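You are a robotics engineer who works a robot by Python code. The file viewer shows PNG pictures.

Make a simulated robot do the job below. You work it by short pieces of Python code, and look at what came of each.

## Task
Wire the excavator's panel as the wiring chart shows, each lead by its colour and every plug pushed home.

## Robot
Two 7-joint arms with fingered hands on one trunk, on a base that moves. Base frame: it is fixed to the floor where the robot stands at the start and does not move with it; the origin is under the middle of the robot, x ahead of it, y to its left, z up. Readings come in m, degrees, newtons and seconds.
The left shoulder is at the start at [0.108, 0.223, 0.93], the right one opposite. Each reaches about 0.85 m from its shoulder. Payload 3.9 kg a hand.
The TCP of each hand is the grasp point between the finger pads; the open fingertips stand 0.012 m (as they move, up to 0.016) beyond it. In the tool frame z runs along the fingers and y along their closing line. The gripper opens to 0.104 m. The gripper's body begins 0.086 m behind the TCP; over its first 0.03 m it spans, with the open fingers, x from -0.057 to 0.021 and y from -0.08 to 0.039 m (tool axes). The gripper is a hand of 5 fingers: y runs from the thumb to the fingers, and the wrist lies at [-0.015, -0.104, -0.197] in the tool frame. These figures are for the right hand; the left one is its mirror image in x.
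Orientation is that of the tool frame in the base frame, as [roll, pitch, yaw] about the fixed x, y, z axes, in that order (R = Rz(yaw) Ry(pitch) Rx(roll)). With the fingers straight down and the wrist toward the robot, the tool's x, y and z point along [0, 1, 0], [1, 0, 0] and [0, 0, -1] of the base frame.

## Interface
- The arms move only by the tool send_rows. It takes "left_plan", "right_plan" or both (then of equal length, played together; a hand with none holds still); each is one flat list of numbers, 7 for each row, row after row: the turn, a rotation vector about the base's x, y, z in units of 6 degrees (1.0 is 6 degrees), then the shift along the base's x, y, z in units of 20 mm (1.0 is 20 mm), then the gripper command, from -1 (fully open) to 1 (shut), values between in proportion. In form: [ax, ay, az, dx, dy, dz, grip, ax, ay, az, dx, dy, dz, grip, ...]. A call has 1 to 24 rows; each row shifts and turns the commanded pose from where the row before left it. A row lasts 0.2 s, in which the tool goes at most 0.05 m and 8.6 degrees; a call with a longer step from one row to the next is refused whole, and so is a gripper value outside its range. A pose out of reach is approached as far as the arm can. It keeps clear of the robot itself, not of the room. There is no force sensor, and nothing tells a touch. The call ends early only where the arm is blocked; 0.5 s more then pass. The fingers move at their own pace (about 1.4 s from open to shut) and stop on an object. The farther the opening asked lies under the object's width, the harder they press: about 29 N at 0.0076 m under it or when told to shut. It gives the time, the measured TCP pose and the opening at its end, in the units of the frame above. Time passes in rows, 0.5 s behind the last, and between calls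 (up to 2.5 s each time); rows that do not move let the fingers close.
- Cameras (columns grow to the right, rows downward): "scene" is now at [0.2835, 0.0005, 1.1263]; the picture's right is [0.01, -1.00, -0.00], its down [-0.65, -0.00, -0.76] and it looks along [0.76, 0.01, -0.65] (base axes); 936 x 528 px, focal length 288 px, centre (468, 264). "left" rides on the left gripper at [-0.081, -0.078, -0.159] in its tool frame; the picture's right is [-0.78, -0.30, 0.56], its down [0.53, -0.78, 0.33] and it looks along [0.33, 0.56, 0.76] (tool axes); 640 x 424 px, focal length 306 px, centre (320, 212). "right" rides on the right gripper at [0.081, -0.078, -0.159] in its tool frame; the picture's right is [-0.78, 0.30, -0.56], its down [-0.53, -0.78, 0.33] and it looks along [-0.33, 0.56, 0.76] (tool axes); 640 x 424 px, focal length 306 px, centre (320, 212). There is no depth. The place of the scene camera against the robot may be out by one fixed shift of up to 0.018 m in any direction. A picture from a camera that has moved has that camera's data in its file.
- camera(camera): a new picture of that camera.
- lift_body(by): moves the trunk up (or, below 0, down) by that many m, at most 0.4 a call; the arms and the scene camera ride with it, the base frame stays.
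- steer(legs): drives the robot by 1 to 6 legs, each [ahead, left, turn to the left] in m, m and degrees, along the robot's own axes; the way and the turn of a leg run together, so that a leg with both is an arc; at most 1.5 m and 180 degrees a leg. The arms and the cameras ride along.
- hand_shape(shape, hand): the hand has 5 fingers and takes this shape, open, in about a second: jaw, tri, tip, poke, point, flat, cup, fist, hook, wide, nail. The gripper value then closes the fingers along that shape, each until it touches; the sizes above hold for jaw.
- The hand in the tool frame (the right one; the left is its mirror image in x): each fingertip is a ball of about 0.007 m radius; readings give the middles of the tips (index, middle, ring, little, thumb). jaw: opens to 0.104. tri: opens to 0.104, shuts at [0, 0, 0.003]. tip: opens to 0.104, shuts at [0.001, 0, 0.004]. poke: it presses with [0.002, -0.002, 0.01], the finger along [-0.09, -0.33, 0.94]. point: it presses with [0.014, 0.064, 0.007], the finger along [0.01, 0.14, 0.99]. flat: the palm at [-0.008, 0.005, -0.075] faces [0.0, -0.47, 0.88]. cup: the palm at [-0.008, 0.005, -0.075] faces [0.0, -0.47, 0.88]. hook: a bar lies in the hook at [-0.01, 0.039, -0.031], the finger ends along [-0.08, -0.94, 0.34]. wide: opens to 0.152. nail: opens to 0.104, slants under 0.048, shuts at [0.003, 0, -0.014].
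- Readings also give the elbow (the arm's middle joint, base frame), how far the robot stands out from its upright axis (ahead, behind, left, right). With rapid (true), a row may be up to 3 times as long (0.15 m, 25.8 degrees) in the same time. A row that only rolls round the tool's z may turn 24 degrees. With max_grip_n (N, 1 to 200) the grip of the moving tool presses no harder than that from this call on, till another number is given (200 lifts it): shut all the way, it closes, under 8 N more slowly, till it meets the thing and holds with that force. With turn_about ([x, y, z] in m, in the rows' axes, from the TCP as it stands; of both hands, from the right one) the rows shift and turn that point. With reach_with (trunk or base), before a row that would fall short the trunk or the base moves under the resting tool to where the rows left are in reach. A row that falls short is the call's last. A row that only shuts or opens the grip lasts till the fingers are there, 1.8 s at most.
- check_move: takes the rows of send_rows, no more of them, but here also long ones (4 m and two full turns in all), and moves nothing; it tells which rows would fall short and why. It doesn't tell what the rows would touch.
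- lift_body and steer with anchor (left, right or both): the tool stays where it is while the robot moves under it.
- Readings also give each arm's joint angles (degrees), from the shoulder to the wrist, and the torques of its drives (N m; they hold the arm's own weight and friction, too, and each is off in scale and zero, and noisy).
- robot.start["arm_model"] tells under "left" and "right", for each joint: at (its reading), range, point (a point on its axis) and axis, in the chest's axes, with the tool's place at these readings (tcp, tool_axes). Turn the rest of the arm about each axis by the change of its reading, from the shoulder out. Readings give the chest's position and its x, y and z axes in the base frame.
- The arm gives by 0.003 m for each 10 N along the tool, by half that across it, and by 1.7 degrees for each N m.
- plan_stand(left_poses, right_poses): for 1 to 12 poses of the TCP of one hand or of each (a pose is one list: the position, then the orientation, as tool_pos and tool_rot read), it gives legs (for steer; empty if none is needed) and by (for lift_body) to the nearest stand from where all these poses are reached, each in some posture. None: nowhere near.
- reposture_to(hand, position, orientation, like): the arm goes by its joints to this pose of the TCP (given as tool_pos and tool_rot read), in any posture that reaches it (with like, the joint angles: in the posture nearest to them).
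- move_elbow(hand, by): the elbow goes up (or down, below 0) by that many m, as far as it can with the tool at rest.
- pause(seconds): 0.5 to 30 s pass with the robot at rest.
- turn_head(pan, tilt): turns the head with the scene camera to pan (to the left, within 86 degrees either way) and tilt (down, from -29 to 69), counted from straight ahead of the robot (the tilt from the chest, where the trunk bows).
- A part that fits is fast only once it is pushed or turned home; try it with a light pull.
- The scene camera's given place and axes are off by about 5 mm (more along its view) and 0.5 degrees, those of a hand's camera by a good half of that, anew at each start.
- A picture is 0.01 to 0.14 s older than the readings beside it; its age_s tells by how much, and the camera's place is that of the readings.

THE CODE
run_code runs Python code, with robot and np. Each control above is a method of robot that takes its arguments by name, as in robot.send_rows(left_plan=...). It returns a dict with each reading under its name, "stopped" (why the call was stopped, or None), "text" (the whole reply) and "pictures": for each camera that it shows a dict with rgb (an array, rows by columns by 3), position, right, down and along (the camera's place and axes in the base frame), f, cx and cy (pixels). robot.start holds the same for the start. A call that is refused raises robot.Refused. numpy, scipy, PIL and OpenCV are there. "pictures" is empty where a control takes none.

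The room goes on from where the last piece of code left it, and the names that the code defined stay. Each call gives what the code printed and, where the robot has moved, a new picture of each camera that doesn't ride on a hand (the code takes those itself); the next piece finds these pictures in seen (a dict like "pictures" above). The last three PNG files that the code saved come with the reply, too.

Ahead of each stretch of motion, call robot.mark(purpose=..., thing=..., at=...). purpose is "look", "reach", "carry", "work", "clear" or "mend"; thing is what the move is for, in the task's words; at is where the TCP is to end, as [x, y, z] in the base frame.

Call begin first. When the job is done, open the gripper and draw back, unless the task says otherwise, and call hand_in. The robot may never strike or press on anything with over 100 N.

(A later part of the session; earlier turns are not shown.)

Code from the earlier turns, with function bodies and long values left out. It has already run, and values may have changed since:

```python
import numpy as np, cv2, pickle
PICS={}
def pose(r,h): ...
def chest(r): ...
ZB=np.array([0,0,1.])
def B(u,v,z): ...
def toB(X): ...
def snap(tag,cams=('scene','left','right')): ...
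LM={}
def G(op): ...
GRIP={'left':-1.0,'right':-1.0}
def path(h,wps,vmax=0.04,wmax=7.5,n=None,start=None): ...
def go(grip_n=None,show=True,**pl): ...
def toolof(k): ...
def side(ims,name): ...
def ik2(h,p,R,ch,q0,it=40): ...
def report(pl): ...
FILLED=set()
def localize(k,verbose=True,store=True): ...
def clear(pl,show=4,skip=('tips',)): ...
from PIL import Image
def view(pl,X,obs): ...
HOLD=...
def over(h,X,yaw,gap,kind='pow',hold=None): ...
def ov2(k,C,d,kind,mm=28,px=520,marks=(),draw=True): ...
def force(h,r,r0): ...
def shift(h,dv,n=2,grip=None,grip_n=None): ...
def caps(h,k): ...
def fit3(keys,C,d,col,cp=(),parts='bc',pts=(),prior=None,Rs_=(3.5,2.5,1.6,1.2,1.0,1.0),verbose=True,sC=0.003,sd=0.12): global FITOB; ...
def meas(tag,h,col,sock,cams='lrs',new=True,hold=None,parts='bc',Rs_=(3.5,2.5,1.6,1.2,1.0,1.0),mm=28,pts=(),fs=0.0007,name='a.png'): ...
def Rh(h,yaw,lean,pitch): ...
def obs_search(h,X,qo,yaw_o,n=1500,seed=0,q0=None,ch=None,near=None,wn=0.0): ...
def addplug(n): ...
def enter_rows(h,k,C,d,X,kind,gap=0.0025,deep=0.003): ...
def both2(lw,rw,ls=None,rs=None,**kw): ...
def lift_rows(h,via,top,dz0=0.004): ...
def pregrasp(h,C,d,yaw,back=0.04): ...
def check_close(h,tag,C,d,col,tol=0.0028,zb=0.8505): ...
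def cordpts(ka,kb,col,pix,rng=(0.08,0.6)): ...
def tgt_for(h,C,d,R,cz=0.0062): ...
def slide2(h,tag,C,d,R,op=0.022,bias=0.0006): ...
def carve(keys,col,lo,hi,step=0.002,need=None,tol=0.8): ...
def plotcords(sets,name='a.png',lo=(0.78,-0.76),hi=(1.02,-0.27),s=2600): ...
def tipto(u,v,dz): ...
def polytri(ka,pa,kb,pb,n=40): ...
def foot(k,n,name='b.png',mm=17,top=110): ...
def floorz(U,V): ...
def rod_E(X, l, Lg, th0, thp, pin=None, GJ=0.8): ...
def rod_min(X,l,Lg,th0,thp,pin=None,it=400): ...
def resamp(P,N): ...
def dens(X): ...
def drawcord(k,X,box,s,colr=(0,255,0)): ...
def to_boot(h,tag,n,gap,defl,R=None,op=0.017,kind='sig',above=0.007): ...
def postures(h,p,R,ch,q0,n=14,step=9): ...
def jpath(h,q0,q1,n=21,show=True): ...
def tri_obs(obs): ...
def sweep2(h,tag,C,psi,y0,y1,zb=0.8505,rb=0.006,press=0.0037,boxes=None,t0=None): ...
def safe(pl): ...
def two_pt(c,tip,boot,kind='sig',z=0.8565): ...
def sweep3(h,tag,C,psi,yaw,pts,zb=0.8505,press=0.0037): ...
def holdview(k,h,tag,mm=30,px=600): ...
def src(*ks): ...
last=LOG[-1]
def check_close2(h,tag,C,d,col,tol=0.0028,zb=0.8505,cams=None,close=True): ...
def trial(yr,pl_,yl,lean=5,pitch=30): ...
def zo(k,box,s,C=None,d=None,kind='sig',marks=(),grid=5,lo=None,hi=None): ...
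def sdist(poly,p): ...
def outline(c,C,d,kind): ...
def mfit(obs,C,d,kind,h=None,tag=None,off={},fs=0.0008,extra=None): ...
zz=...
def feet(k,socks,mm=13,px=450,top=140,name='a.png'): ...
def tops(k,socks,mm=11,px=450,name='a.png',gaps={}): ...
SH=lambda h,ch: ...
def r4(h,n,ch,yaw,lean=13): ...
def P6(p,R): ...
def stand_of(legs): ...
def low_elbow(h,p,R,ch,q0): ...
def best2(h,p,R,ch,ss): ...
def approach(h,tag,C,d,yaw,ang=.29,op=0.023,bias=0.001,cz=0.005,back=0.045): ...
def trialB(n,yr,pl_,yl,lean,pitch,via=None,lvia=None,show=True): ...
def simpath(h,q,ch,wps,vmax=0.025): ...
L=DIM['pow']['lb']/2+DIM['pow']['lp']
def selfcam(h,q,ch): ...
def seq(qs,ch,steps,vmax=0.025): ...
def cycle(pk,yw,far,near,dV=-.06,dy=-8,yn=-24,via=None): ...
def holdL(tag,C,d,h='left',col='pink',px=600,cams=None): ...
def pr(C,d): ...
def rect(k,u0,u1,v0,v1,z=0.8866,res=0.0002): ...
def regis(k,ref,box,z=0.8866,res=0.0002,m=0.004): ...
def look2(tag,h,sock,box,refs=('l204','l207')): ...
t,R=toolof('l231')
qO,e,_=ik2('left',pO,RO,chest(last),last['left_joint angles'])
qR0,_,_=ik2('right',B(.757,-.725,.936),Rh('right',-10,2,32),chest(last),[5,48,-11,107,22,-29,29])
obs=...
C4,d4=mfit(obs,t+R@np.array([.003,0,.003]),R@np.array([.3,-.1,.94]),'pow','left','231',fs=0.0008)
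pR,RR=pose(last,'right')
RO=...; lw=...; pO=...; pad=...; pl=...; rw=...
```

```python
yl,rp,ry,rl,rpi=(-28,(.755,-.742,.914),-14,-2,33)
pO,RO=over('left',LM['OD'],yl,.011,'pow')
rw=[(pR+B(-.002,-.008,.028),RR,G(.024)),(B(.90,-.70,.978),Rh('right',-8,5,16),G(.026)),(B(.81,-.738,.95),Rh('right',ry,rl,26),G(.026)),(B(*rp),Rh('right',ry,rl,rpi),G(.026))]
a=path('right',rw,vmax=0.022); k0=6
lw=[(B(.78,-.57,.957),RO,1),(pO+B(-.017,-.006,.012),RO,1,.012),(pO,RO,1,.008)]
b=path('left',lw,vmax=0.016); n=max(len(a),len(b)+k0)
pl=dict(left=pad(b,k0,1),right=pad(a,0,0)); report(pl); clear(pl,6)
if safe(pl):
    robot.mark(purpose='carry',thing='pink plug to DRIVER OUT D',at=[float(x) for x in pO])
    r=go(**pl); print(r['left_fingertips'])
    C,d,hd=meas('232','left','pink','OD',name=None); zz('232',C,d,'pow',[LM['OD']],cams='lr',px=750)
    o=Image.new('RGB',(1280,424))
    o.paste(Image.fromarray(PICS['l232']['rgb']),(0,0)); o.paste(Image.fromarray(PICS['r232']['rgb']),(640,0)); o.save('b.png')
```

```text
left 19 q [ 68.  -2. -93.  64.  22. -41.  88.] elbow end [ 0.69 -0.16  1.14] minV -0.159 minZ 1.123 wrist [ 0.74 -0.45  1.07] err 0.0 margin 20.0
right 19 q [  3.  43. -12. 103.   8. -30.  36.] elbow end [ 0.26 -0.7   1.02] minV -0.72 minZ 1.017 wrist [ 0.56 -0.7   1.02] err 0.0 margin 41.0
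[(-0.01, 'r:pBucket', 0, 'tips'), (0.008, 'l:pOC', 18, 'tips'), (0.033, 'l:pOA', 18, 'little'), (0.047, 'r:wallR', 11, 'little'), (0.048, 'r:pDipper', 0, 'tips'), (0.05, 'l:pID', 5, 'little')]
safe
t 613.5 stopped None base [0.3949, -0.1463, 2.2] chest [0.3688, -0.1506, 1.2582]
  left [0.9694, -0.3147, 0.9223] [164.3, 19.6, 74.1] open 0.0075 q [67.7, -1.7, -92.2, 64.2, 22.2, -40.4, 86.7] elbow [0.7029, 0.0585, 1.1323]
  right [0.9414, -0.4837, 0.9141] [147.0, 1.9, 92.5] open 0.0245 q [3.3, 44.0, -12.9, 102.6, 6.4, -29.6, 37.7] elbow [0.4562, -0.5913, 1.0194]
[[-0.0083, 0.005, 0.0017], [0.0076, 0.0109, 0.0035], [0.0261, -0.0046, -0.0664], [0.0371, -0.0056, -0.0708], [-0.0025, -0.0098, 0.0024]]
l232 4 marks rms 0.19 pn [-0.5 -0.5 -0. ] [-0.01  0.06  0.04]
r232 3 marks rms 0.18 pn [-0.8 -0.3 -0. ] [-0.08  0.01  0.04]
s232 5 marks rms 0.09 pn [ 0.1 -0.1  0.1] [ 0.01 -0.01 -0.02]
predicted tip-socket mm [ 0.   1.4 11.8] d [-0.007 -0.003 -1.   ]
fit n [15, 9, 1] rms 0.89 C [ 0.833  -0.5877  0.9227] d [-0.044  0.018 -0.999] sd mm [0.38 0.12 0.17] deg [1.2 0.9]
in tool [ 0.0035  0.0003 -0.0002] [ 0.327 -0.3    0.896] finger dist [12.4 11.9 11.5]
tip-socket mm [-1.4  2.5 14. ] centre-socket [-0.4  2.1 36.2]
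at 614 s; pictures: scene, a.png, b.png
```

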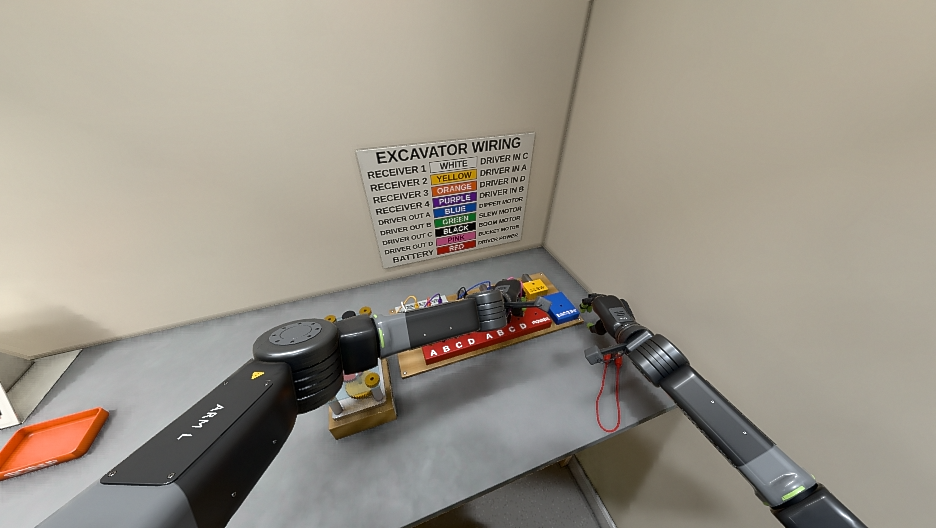

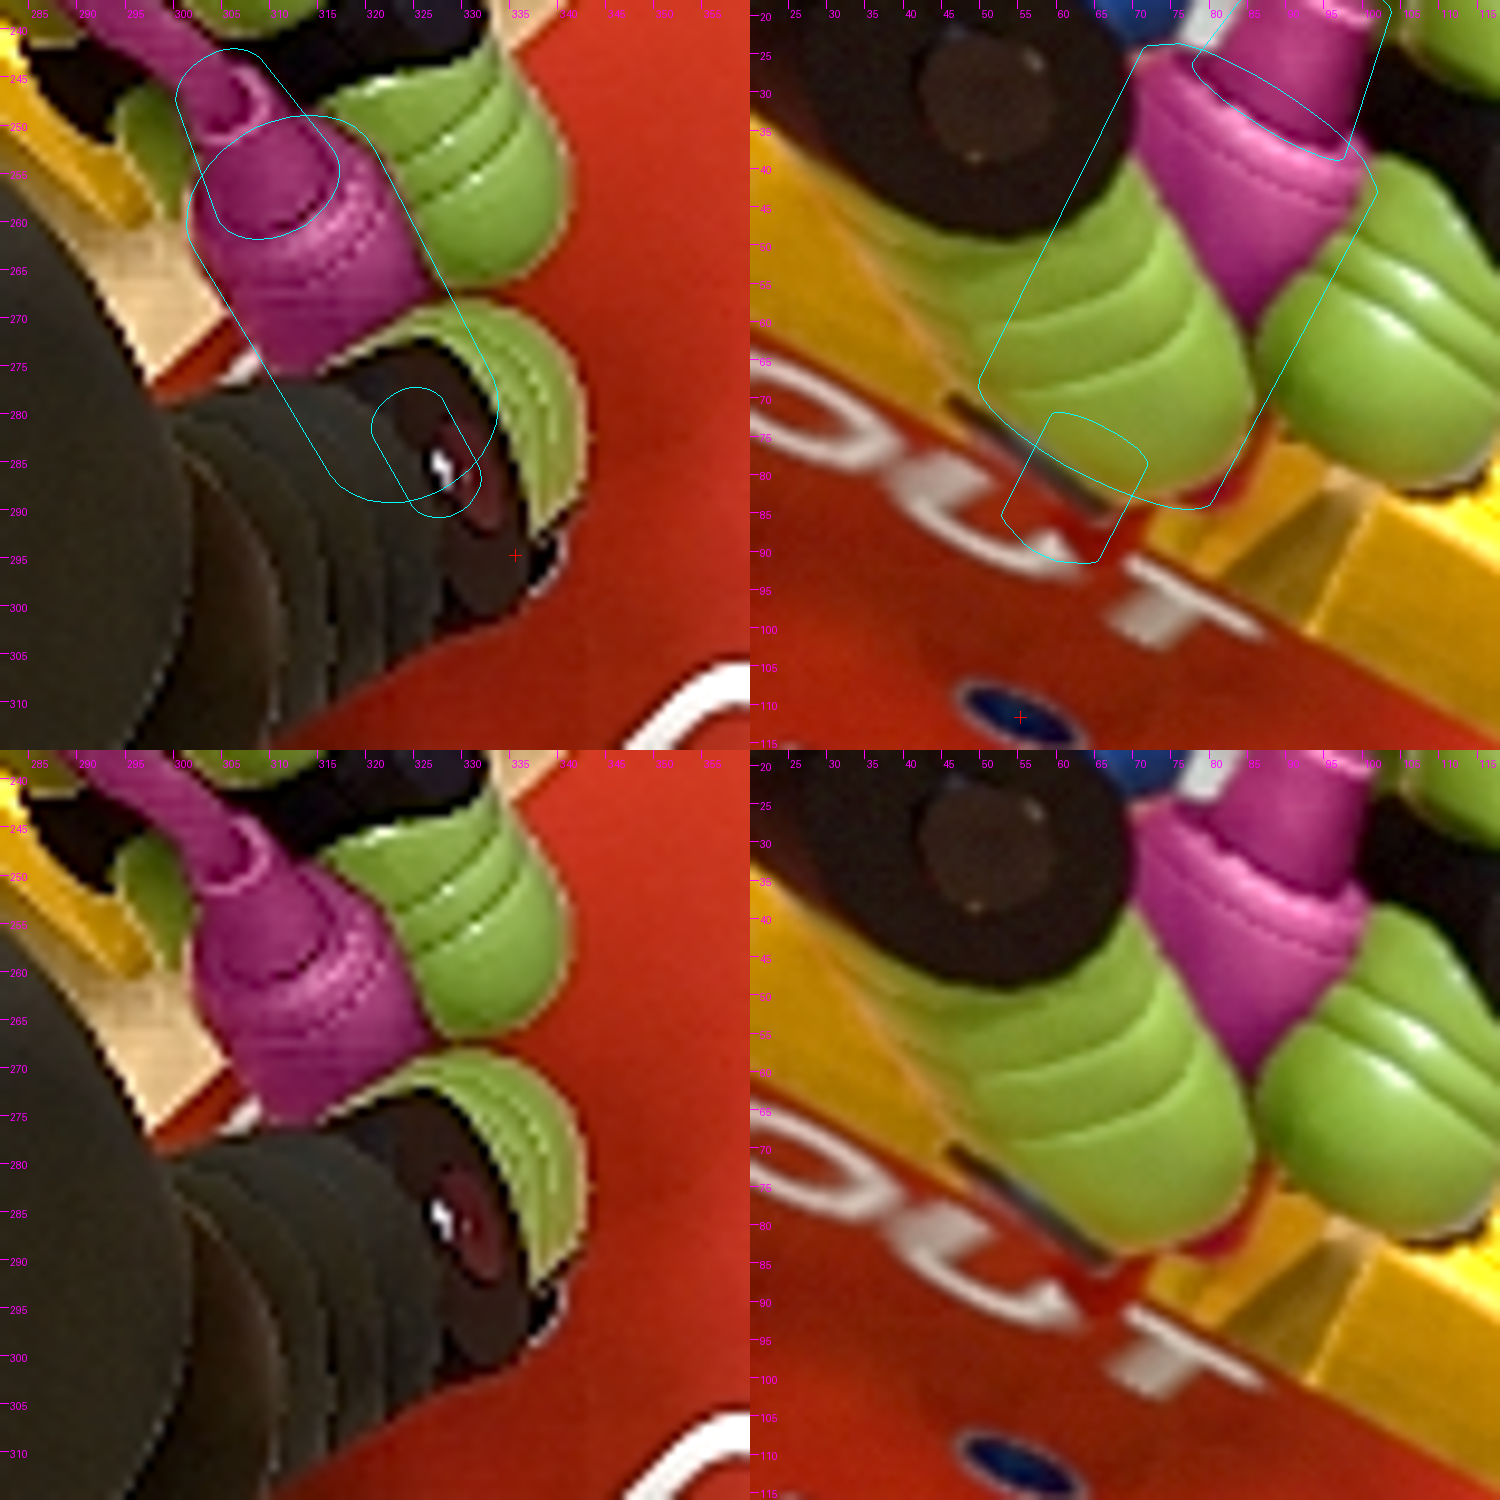

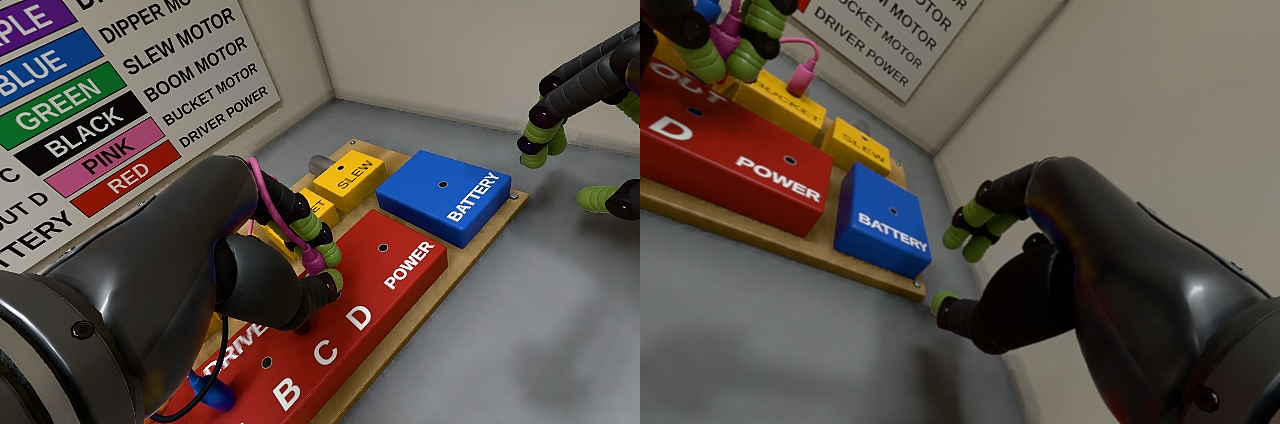

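```python
rows,pn=enter_rows('left','232',C,d,LM['OD'],'pow',gap=.0025,deep=.0035)
pl=dict(left=rows); report(pl); clear(pl); HOLD['left']=hd
if safe(pl):
    robot.mark(purpose='work',thing='push the pink plug into DRIVER OUT D',at=[float(x) for x in pn-ZB*0.012])
    rA=last; r=go(**pl); print(force('left',r,rA),r['left_fingertips'])
    FILLED.add('OD')
    C,d,hd=meas('233','left','pink','OD',name=None,cams='lr'); zz('233',C,d,'pow',[LM['OD']],cams='lr',mm=22,px=750)
```

```text
turn 2.7 shift mm [  0.3  -2.1 -11.5]
left 6 q [ 65.  -2. -92.  62.  15. -39.  90.] elbow end [ 0.68 -0.16  1.12] minV -0.158 minZ 1.118 wrist [ 0.73 -0.45  1.05] err 0.0 margin 21.0
[(-0.005, 'l:pOC', 5, 'little'), (0.025, 'l:pOA', 5, 'little'), (0.048, 'l:panel', 5, 'thenar'), (0.055, 'l:pID', 5, 'palm')]
safe
t 615.3 stopped None base [0.3949, -0.1463, 2.2] chest [0.3692, -0.15, 1.2595]
  left [0.9707, -0.3163, 0.9082] [161.0, 19.2, 72.9] open 0.0078 q [65.3, -2.5, -93.0, 62.4, 14.4, -38.3, 91.2] elbow [0.6945, 0.0538, 1.1236]
(array([-1.6,  3. ,  5. ]), array([-1.57, -0.04, -1.74, -0.81,  0.44, -0.41, -0.05])) [[-0.0083, 0.005, 0.0017], [0.0076, 0.0109, 0.0035], [0.0261, -0.0046, -0.0664], [0.0371, -0.0056, -0.0708], [-0.0025, -0.0098, 0.0024]]
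l233 4 marks rms 0.18 pn [-1.3 -0.6  0.2] [-0.03  0.04  0.02]
r233 2 marks rms 0.17 pn [-0.3 -0.2 -0.2] [-0.06  0.    0.02]
s233 4 marks rms 0.15 pn [-0.  -0.2  0.2] [-0.02 -0.02  0.02]
predicted tip-socket mm [ 0.  -0.9 -1. ] d [ 0.003 -0.006 -1.   ]
fit n [15, 5] rms 0.89 C [ 0.8336 -0.5905  0.9083] d [ 0.003  0.049 -0.999] sd mm [0.44 0.13 0.46] deg [1.3 1. ]
in tool [ 0.0035  0.0006 -0.0007] [ 0.37  -0.325  0.871] finger dist [12.3 11.7 11.8]
tip-socket mm [ 0.3  0.3 -0.5] centre-socket [ 0.2 -0.8 21.7]
at 615 s; pictures: scene, a.png
```

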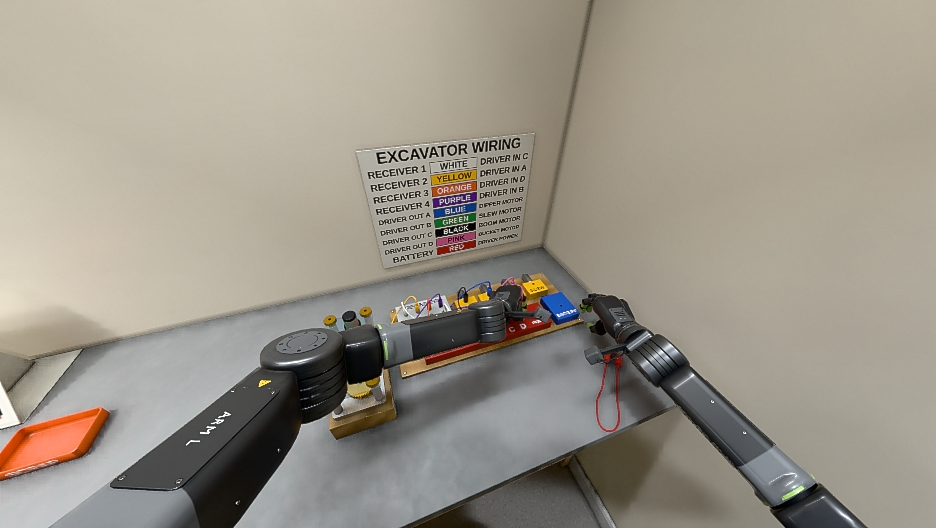

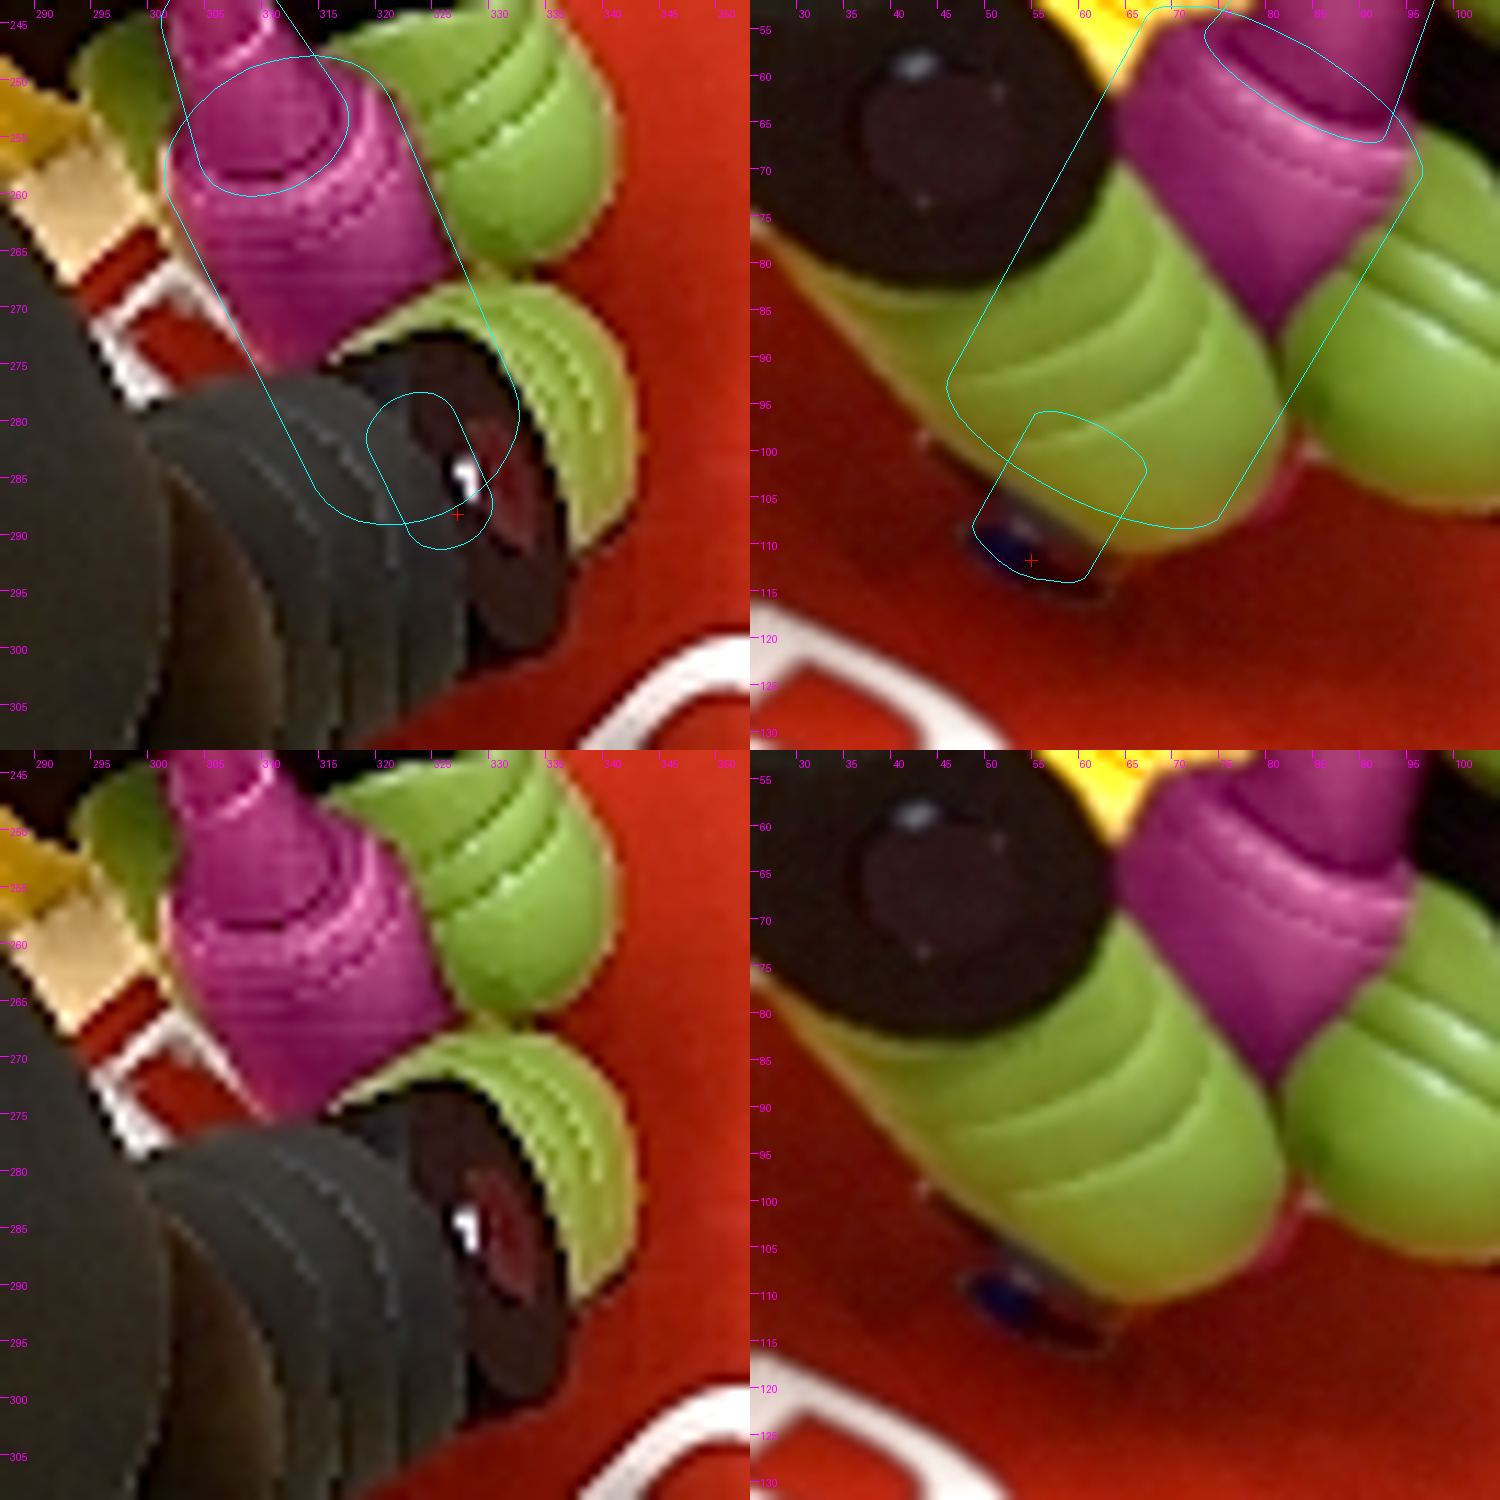

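```python
obs=[('r233','b',[(82.7,102),(80.3,106),(77.5,108.3),(96,67),(66,56),(64,61.5)]),('r233','c',[(75.5,56),(83,62),(91,65.5),(95.5,60)]),
     ('l233','b',[(301.2,259),(303.2,264.5),(306.5,270),(309.5,275),(320,249.5),(323.3,256),(326,264)]),('l233','c',[(303.5,254),(309,259),(315,256.5),(316.3,252)])]
C2,d2=mfit(obs,C,d,'pow','left','233',fs=0.001)
print(((toB(C2+d2*L)-toB(LM['OD']))*1000).round(1),((toB(C2)-toB(LM['OD']))*1000).round(1))
side([zo('r233',(40,90,90,125),20,C2,d2,'pow',lo=0,hi=110,marks=[LM['OD']]),zo('r233',(40,90,90,125),20,lo=0,hi=110)],'a.png')
```

```text
rms 1.06 sd [0.29 0.12 0.21 0.02 0.02] d [ 0.001 -0.009 -1.   ]
in tool [ 0.0032  0.0017 -0.0008] [ 0.323 -0.301  0.897] fd [12.  10.8 12.5]
[ 1.  -1.7  0. ] [ 1.  -1.4 22.3]
at 615 s; pictures: a.png
```

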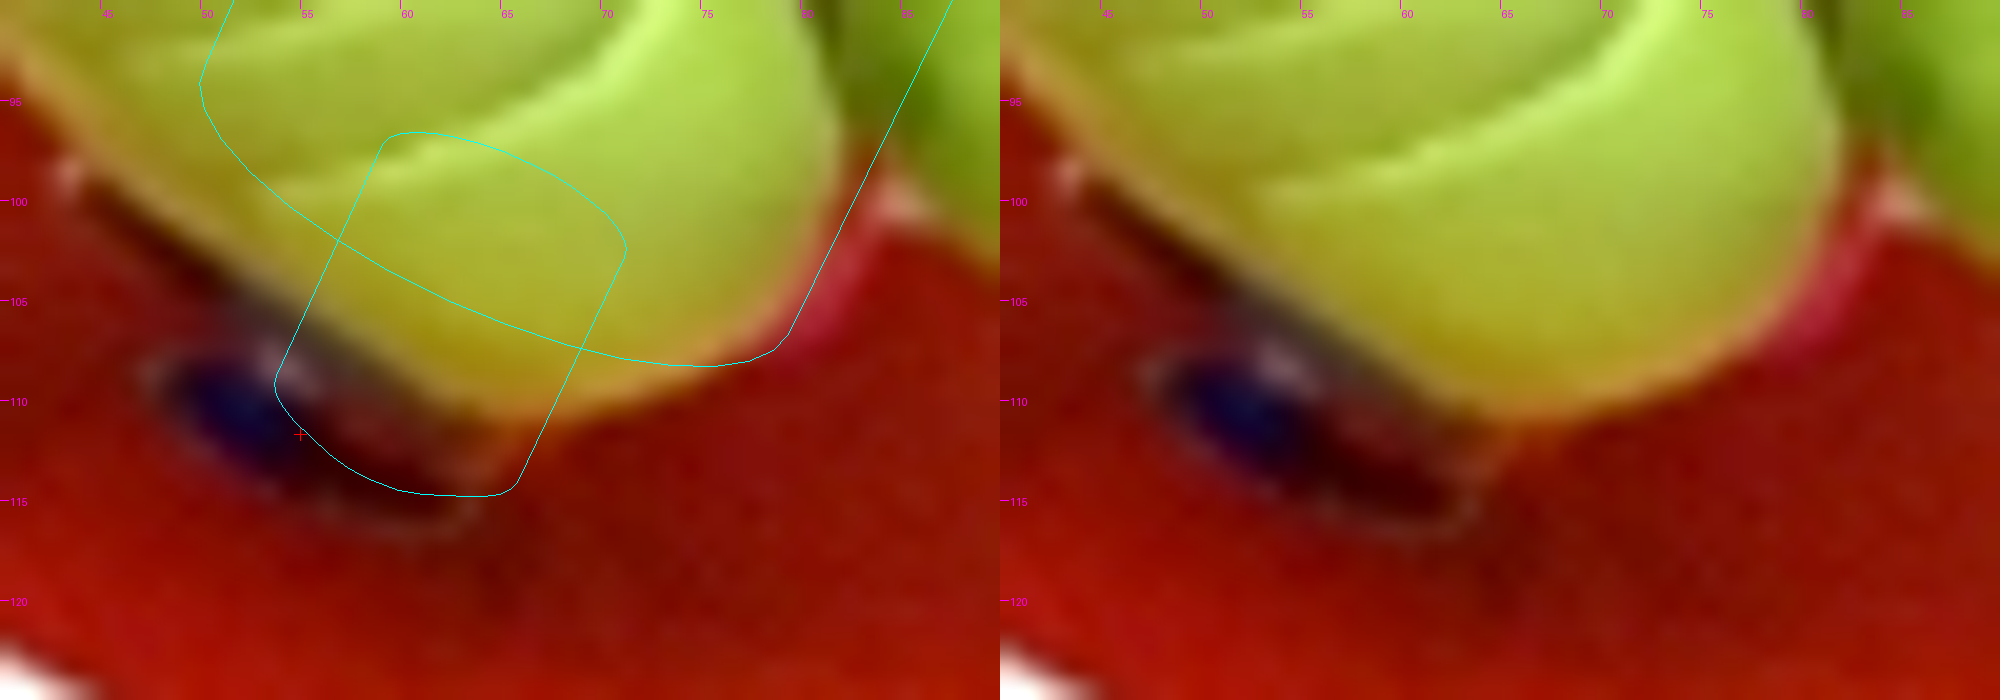

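```python
pT,RT=toolof('l233'); HOLD['left']=(RT.T@(C2-pT),RT.T@d2)
rows=np.zeros((4,7)); rows[:,6]=1; rows[0,3:6]=B(0,.0002,.0036)/.02; rows[1,3:6]=B(-.001,.0018,0)/.02; rows[2,5]=-.002/.02; rows[3,5]=-.003/.02
rB=last; r=go(left=rows); print(((toB(pose(r,'left')[0])-toB(pose(rB,'left')[0]))*1000).round(1),force('left',r,rA))
C,d=look2('234','left','OD',None)
side([zo('r234',(35,80,95,125),16,C,d,'pow',lo=0,hi=110,marks=[LM['OD']]),zo('r234',(35,80,95,125),16,lo=0,hi=110)],'a.png')
```

```text
t 616.4 stopped None base [0.3949, -0.1463, 2.2] chest [0.3692, -0.1502, 1.2595]
  left [0.9692, -0.3144, 0.9073] [161.2, 19.2, 72.9] open 0.0078 q [64.9, -2.0, -92.7, 63.2, 14.0, -38.6, 91.2] elbow [0.694, 0.0566, 1.1189]
[-0.9  2.3 -0.9] (array([ 0.4, -1.1,  2.5]), array([-1.72,  0.78, -0.92, -0.4 ,  0.11, -0.4 , -0.01]))
l234 4 marks rms 0.2 pn [-0.5 -0.2 -0.2] [0.02 0.06 0.08]
r234 2 marks rms 0.13 pn [-0.7  0.6 -0.5] [-0.02  0.04  0.06]
s234 4 marks rms 0.12 pn [-0.   0.   0.1] [ 0.   -0.01  0.01]
predicted tip [-0.6  0.9 -1.5] [-0.    -0.009 -1.   ] [[-0.0083, 0.005, 0.0017], [0.0076, 0.0109, 0.0035], [0.0261, -0.0046, -0.0664], [0.0371, -0.0056, -0.0708], [-0.0029, -0.0094, 0.0026]]
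at 616 s; pictures: scene, a.png
```

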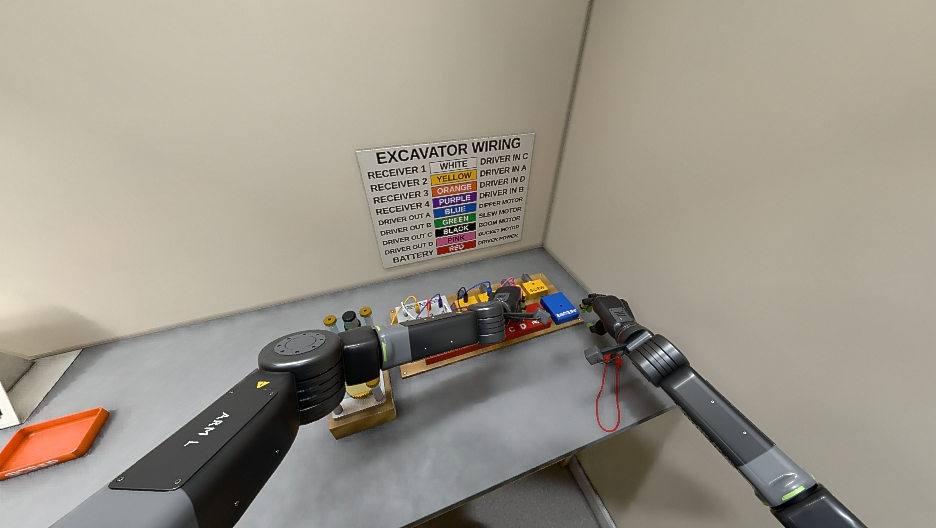

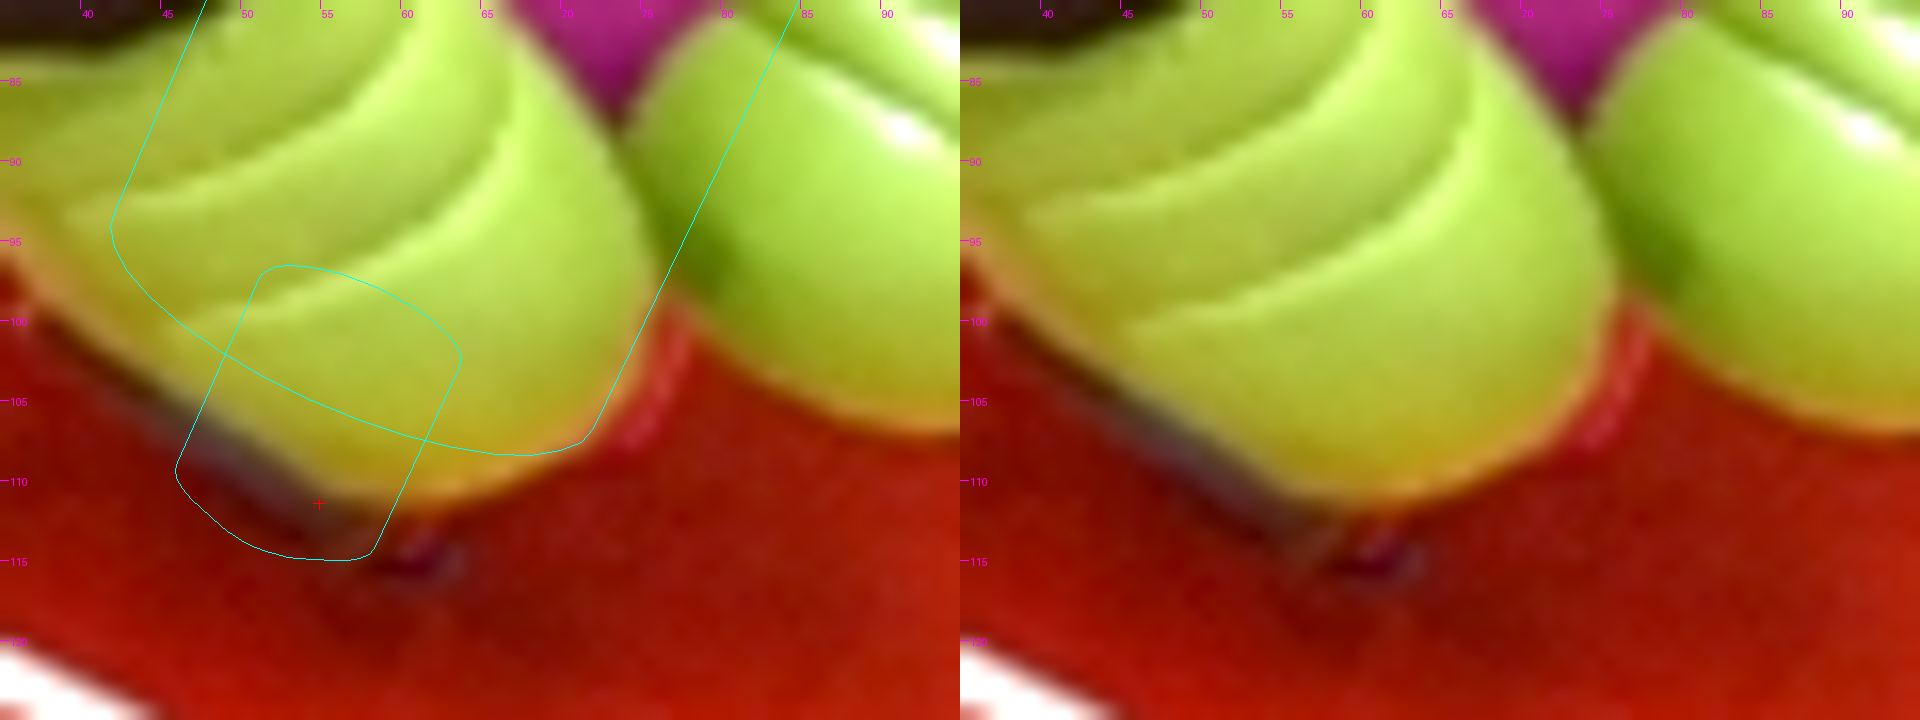

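```python
rows=np.zeros((3,7)); rows[:,6]=1; rows[0,3:6]=B(0.0002,-.0004,-.002)/.02; rows[1,5]=-.0035/.02; rows[2,5]=-.0035/.02
rB=last; r=go(left=rows,grip_n=11); print(((toB(pose(r,'left')[0])-toB(pose(rB,'left')[0]))*1000).round(1),force('left',r,rA))
C,d=look2('235','left','OD',None)
zz('235',C,d,'pow',[LM['OD']],cams='lr',mm=22,px=600)
```

```text
t 617.5 stopped None base [0.3949, -0.1463, 2.2] chest [0.3672, -0.15, 1.2596]
  left [0.9697, -0.3164, 0.9011] [161.0, 19.2, 72.9] open 0.0079 q [64.1, -2.6, -92.5, 61.9, 13.0, -37.8, 91.3] elbow [0.6919, 0.0512, 1.1162]
[-0.1 -2.1 -6.2] (array([1.2, 0. , 9.1]), array([-5.43,  0.95, -3.36, -0.89,  0.8 , -0.74, -0.07]))
l235 4 marks rms 0.18 pn [-0.5 -1.6  0.5] [-0.09  0.01  0.07]
r235 3 marks rms 0.12 pn [-0.7  0.7 -0.6] [-0.02  0.06  0.06]
s235 4 marks rms 0.13 pn [-0.1 -0.2  0.2] [ 0.    0.01 -0.01]
predicted tip [-0.5 -0.4 -6.6] [ 0.004 -0.01  -1.   ] [[-0.0074, 0.0051, 0.0007], [0.0093, 0.0109, 0.0038], [0.0261, -0.0046, -0.0664], [0.0371, -0.0056, -0.0708], [-0.004, -0.0085, 0.0016]]
at 617 s; pictures: scene, a.png
```

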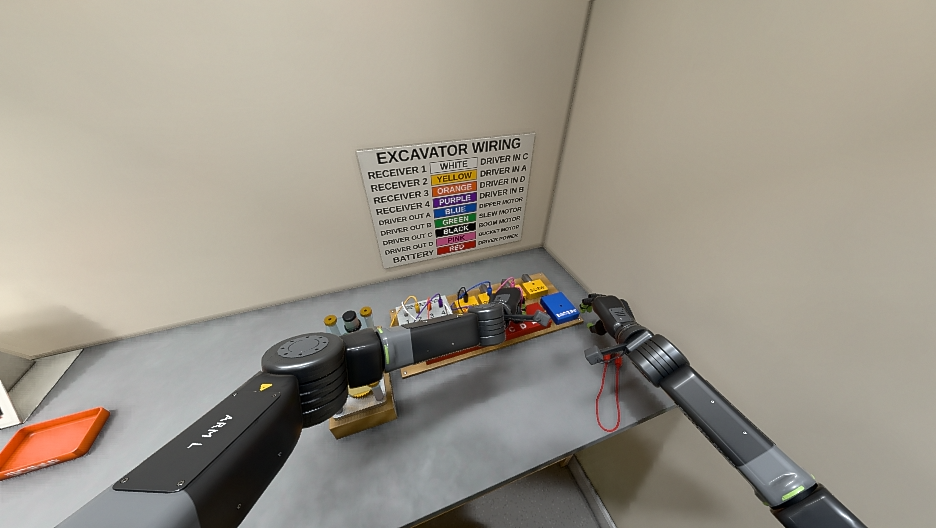

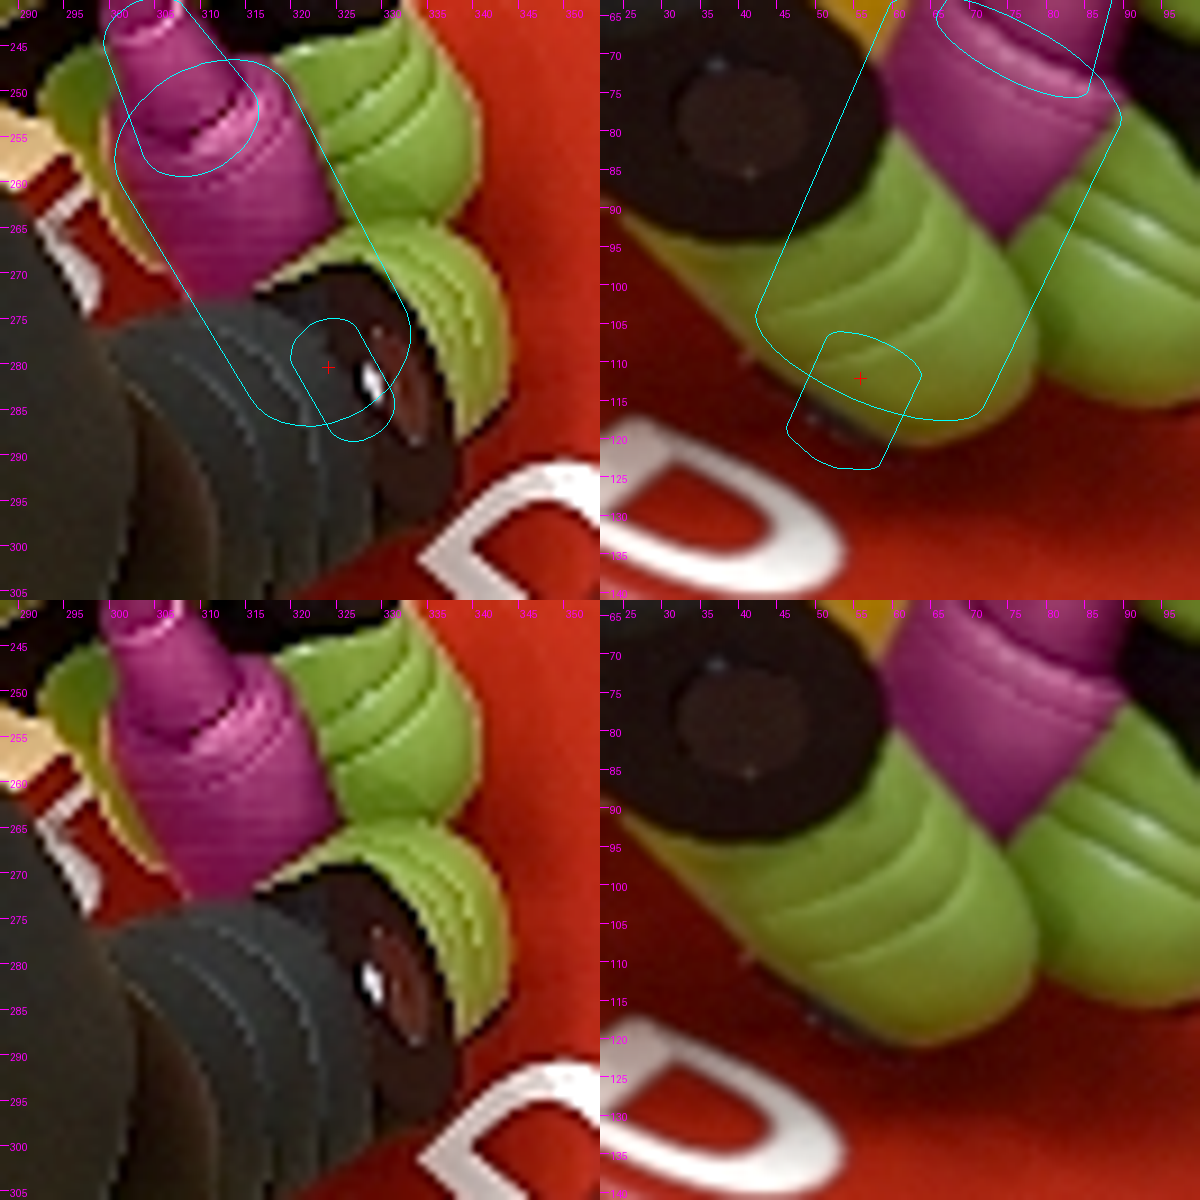

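```python
rows,tg=to_boot('left','235','OD',0.0042,0.004,R=Rh('left',-26,17,7),op=0.021,kind='pow',above=0.008)
pl=dict(left=rows); report(pl); clear(pl)
if safe(pl):
    r=go(**pl)
    C,d=look2('236','left','OD',None)
    Cs,ds=fit3(['l236','r236'],LM['OD']+ZB*.0178,-ZB,'pink',caps('left','236'),parts='bc',sd=0.15)
    print('tip',((toB(Cs+ds*L)-toB(LM['OD']))*1000).round(1)); t,R=toolof('l236'); print('top in tool',(R.T@(Cs-ds*0.0195-t)*1000).round(1))
    zz('236',Cs,ds,'pow',[LM['OD']],cams='lr',mm=26,px=700,X=Cs+ZB*.003)
```

```text
shift [ 3.3  3.4 26. ]
left 5 q [ 72.  -5. -92.  59.  38. -46.  78.] elbow end [ 0.68 -0.18  1.16] minV -0.177 minZ 1.119 wrist [ 0.75 -0.47  1.1 ] err 0.0 margin 18.0
[(-0.006, 'l:pOC', 0, 'little'), (0.025, 'l:pOA', 0, 'little'), (0.05, 'l:panel', 0, 'thenar'), (0.056, 'l:pID', 0, 'palm')]
safe
t 618.9 stopped None base [0.3948, -0.1463, 2.2] chest [0.3683, -0.1511, 1.2599]
  left [0.9713, -0.3118, 0.9244] [173.0, 16.7, 79.6] open 0.0213 q [71.9, -5.5, -93.5, 58.7, 37.6, -45.6, 79.0] elbow [0.7077, 0.038, 1.1571]
l236 4 marks rms 0.16 pn [ 0.4 -0.2 -0.2] [0.01 0.04 0.05]
r236 2 marks rms 0.15 pn [-0.8  0.6 -0.5] [-0.03  0.04  0.06]
s236 5 marks rms 0.07 pn [ 0.2 -0.2 -0.1] [-0.01 -0.   -0.01]
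predicted tip [-0.4  6.4 16.7] [-0.145  0.124 -0.982] [[-0.0095, 0.0181, 0.0034], [0.0095, 0.0178, 0.0039], [0.0242, -0.0078, -0.0541], [0.0356, -0.0081, -0.0622], [-0.0002, -0.0191, 0.0034]]
fit n [29, 21] rms 1.43 C [ 0.835  -0.5908  0.903 ] d [-0.144  0.04  -0.989] sd mm [0.18 0.07 0.18] deg [0.8 0.6]
tip [-1.6 -0.2 -5.5]
top in tool [0.1 5.2 3.6]
at 619 s; pictures: scene, a.png
```

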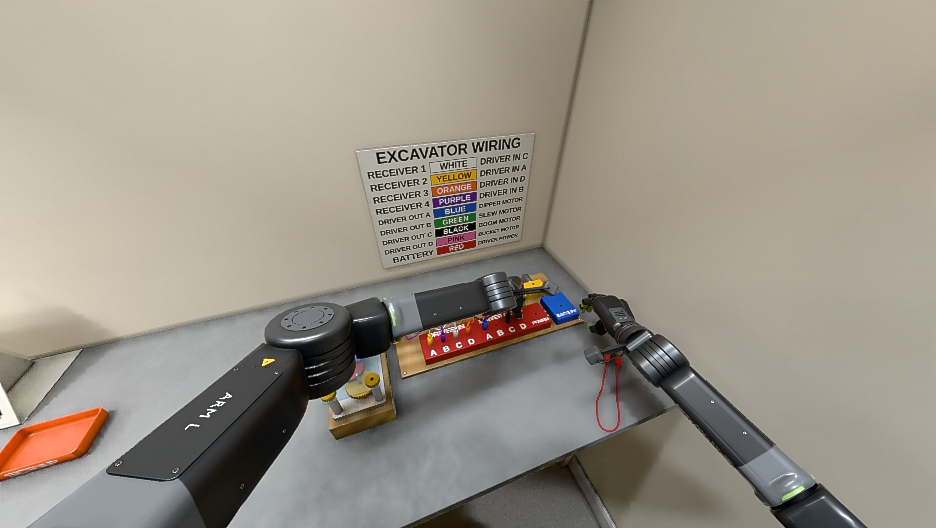

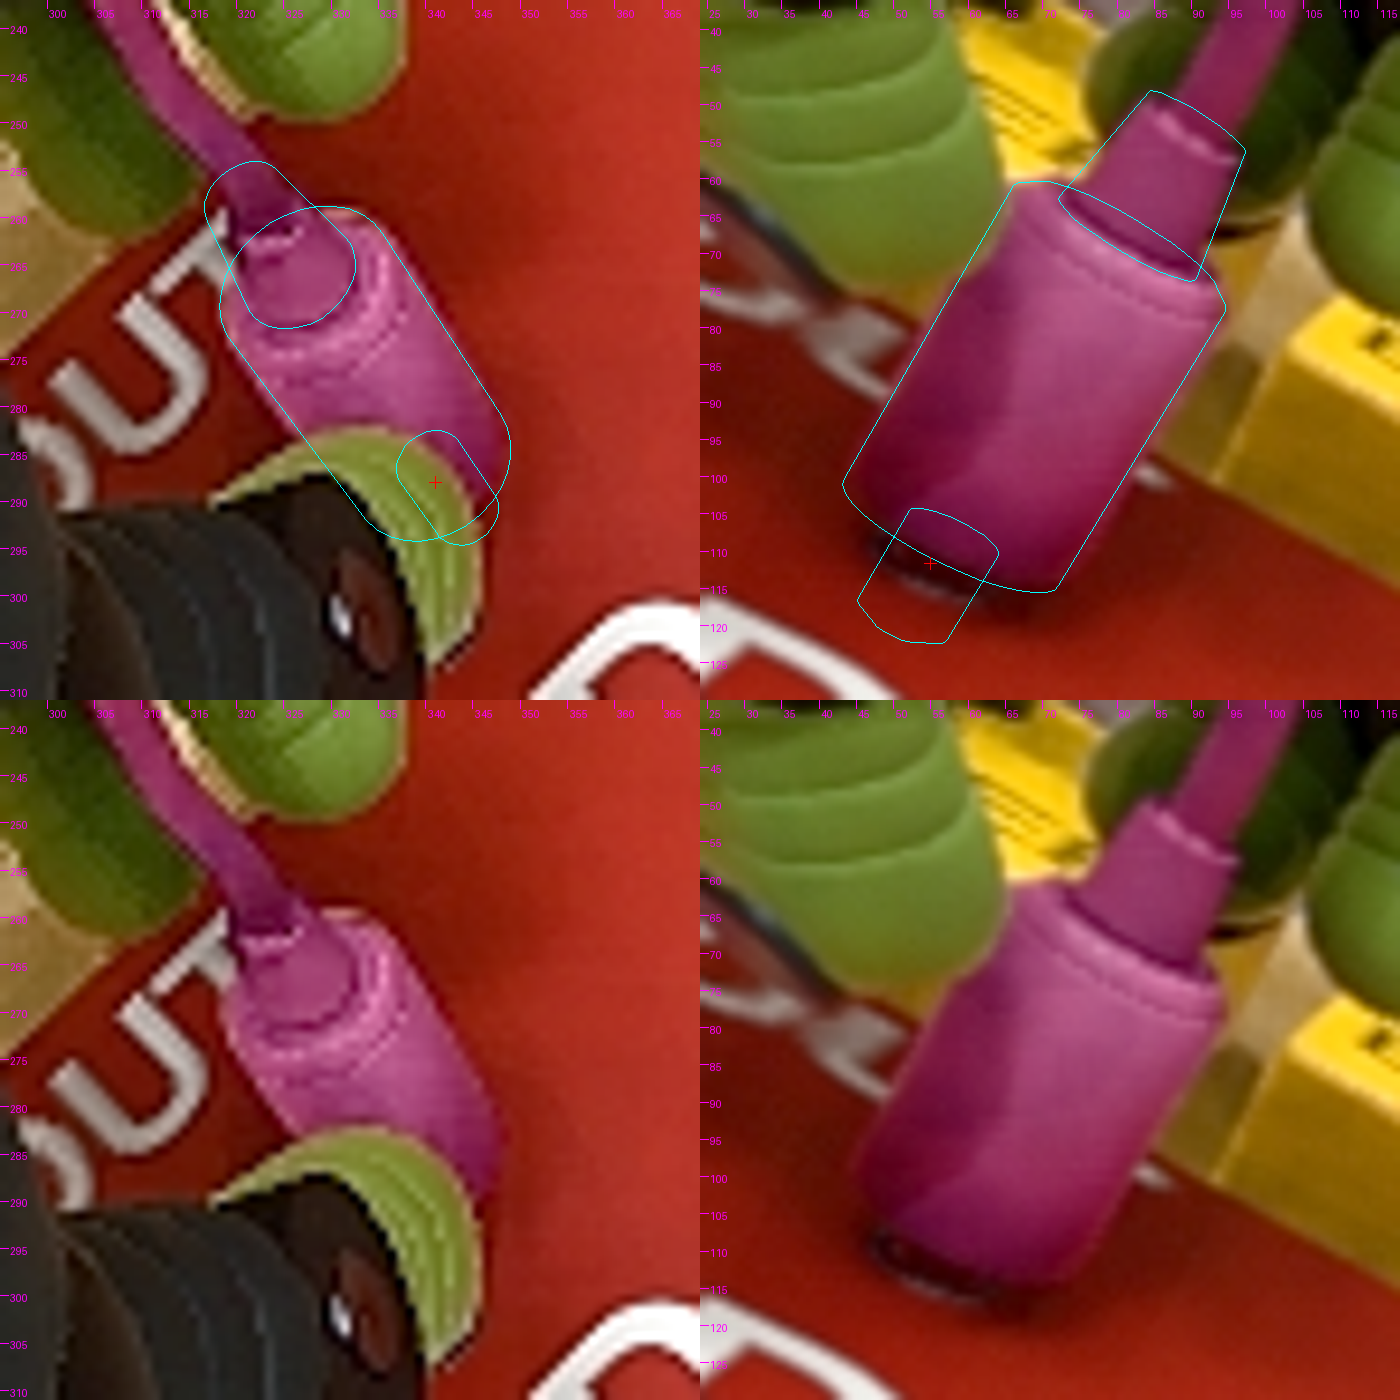

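```python
dv=R@np.array([0.0003,.0018,0]); dv=dv-ZB*dv[2]+ZB*0.0015
robot.mark(purpose='work',thing='press the pink plug home in DRIVER OUT D',at=[float(x) for x in t+dv-ZB*0.006])
rows=np.zeros((2,7)); rows[0,3:6]=dv/0.02; rows[0,6]=GRIP['left']; rows[1,6]=1
r=go(left=rows,grip_n=8); T=np.array(r['left_fingertips']); print(T.tolist()); rB=last
snap('237',('left','right')); 
for c in 'lr': localize(c+'237')
zz('237',LM['OD']+ZB*.0167,-ZB,'pow',[LM['OD']],cams='lr',mm=26,px=500,X=Cs+ZB*0.006,name='b.png')
if max(T[0,1],T[1,1])<0.009 and abs(T[0,1]-T[1,1])<0.005:
    r=shift('left',B(-.0005,0,-.019),n=5,grip_n=9)
    snap('238',('left','right')); 
    for c in 'lr': localize(c+'238')
    zz('238',LM['OD']+ZB*0.01325,-ZB,'pow',[LM['OD']],cams='lr',mm=26,px=600,X=Cs+ZB*0.003)
```

```text
t 621.0 stopped None base [0.3949, -0.1463, 2.2] chest [0.3685, -0.1507, 1.26]
  left [0.9738, -0.3113, 0.9281] [172.7, 16.7, 79.5] open 0.0 q [72.3, -5.6, -93.3, 58.3, 38.0, -45.5, 78.5] elbow [0.7085, 0.038, 1.1614]
[[-0.0091, 0.0046, 0.0036], [0.0079, 0.0059, 0.005], [0.0239, -0.0063, -0.0598], [0.0367, -0.007, -0.0656], [0.001, -0.0096, 0.0035]]
l237 4 marks rms 0.19 pn [ 0.7 -0.1  0.8] [ 0.   -0.02  0.08]
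r237 2 marks rms 0.17 pn [ 0.5 -0.4 -0.7] [-0.04  0.01  0.01]
t 622.8 stopped None base [0.3948, -0.1463, 2.2] chest [0.3658, -0.1481, 1.2599]
 moved mm [-2.8 -0.4 -8.9] asked [ -0.5  -0.  -19. ] F (array([-0.9,  1.6, 15.5]), array([-8.3 ,  1.79, -4.61, -1.53,  0.95, -1.13, -0.25])) open 0.0007 [[-0.01, 0.0061, 0.004], [0.0079, 0.0084, 0.0049], [-0.0001, -0.0064, 0.0024]]
l238 4 marks rms 0.22 pn [0.2 0.2 0.6] [0.04 0.02 0.08]
r238 2 marks rms 0.12 pn [-0.1  0.2 -0.1] [-0.03 -0.    0.04]
at 623 s; pictures: scene, b.png, a.png
```

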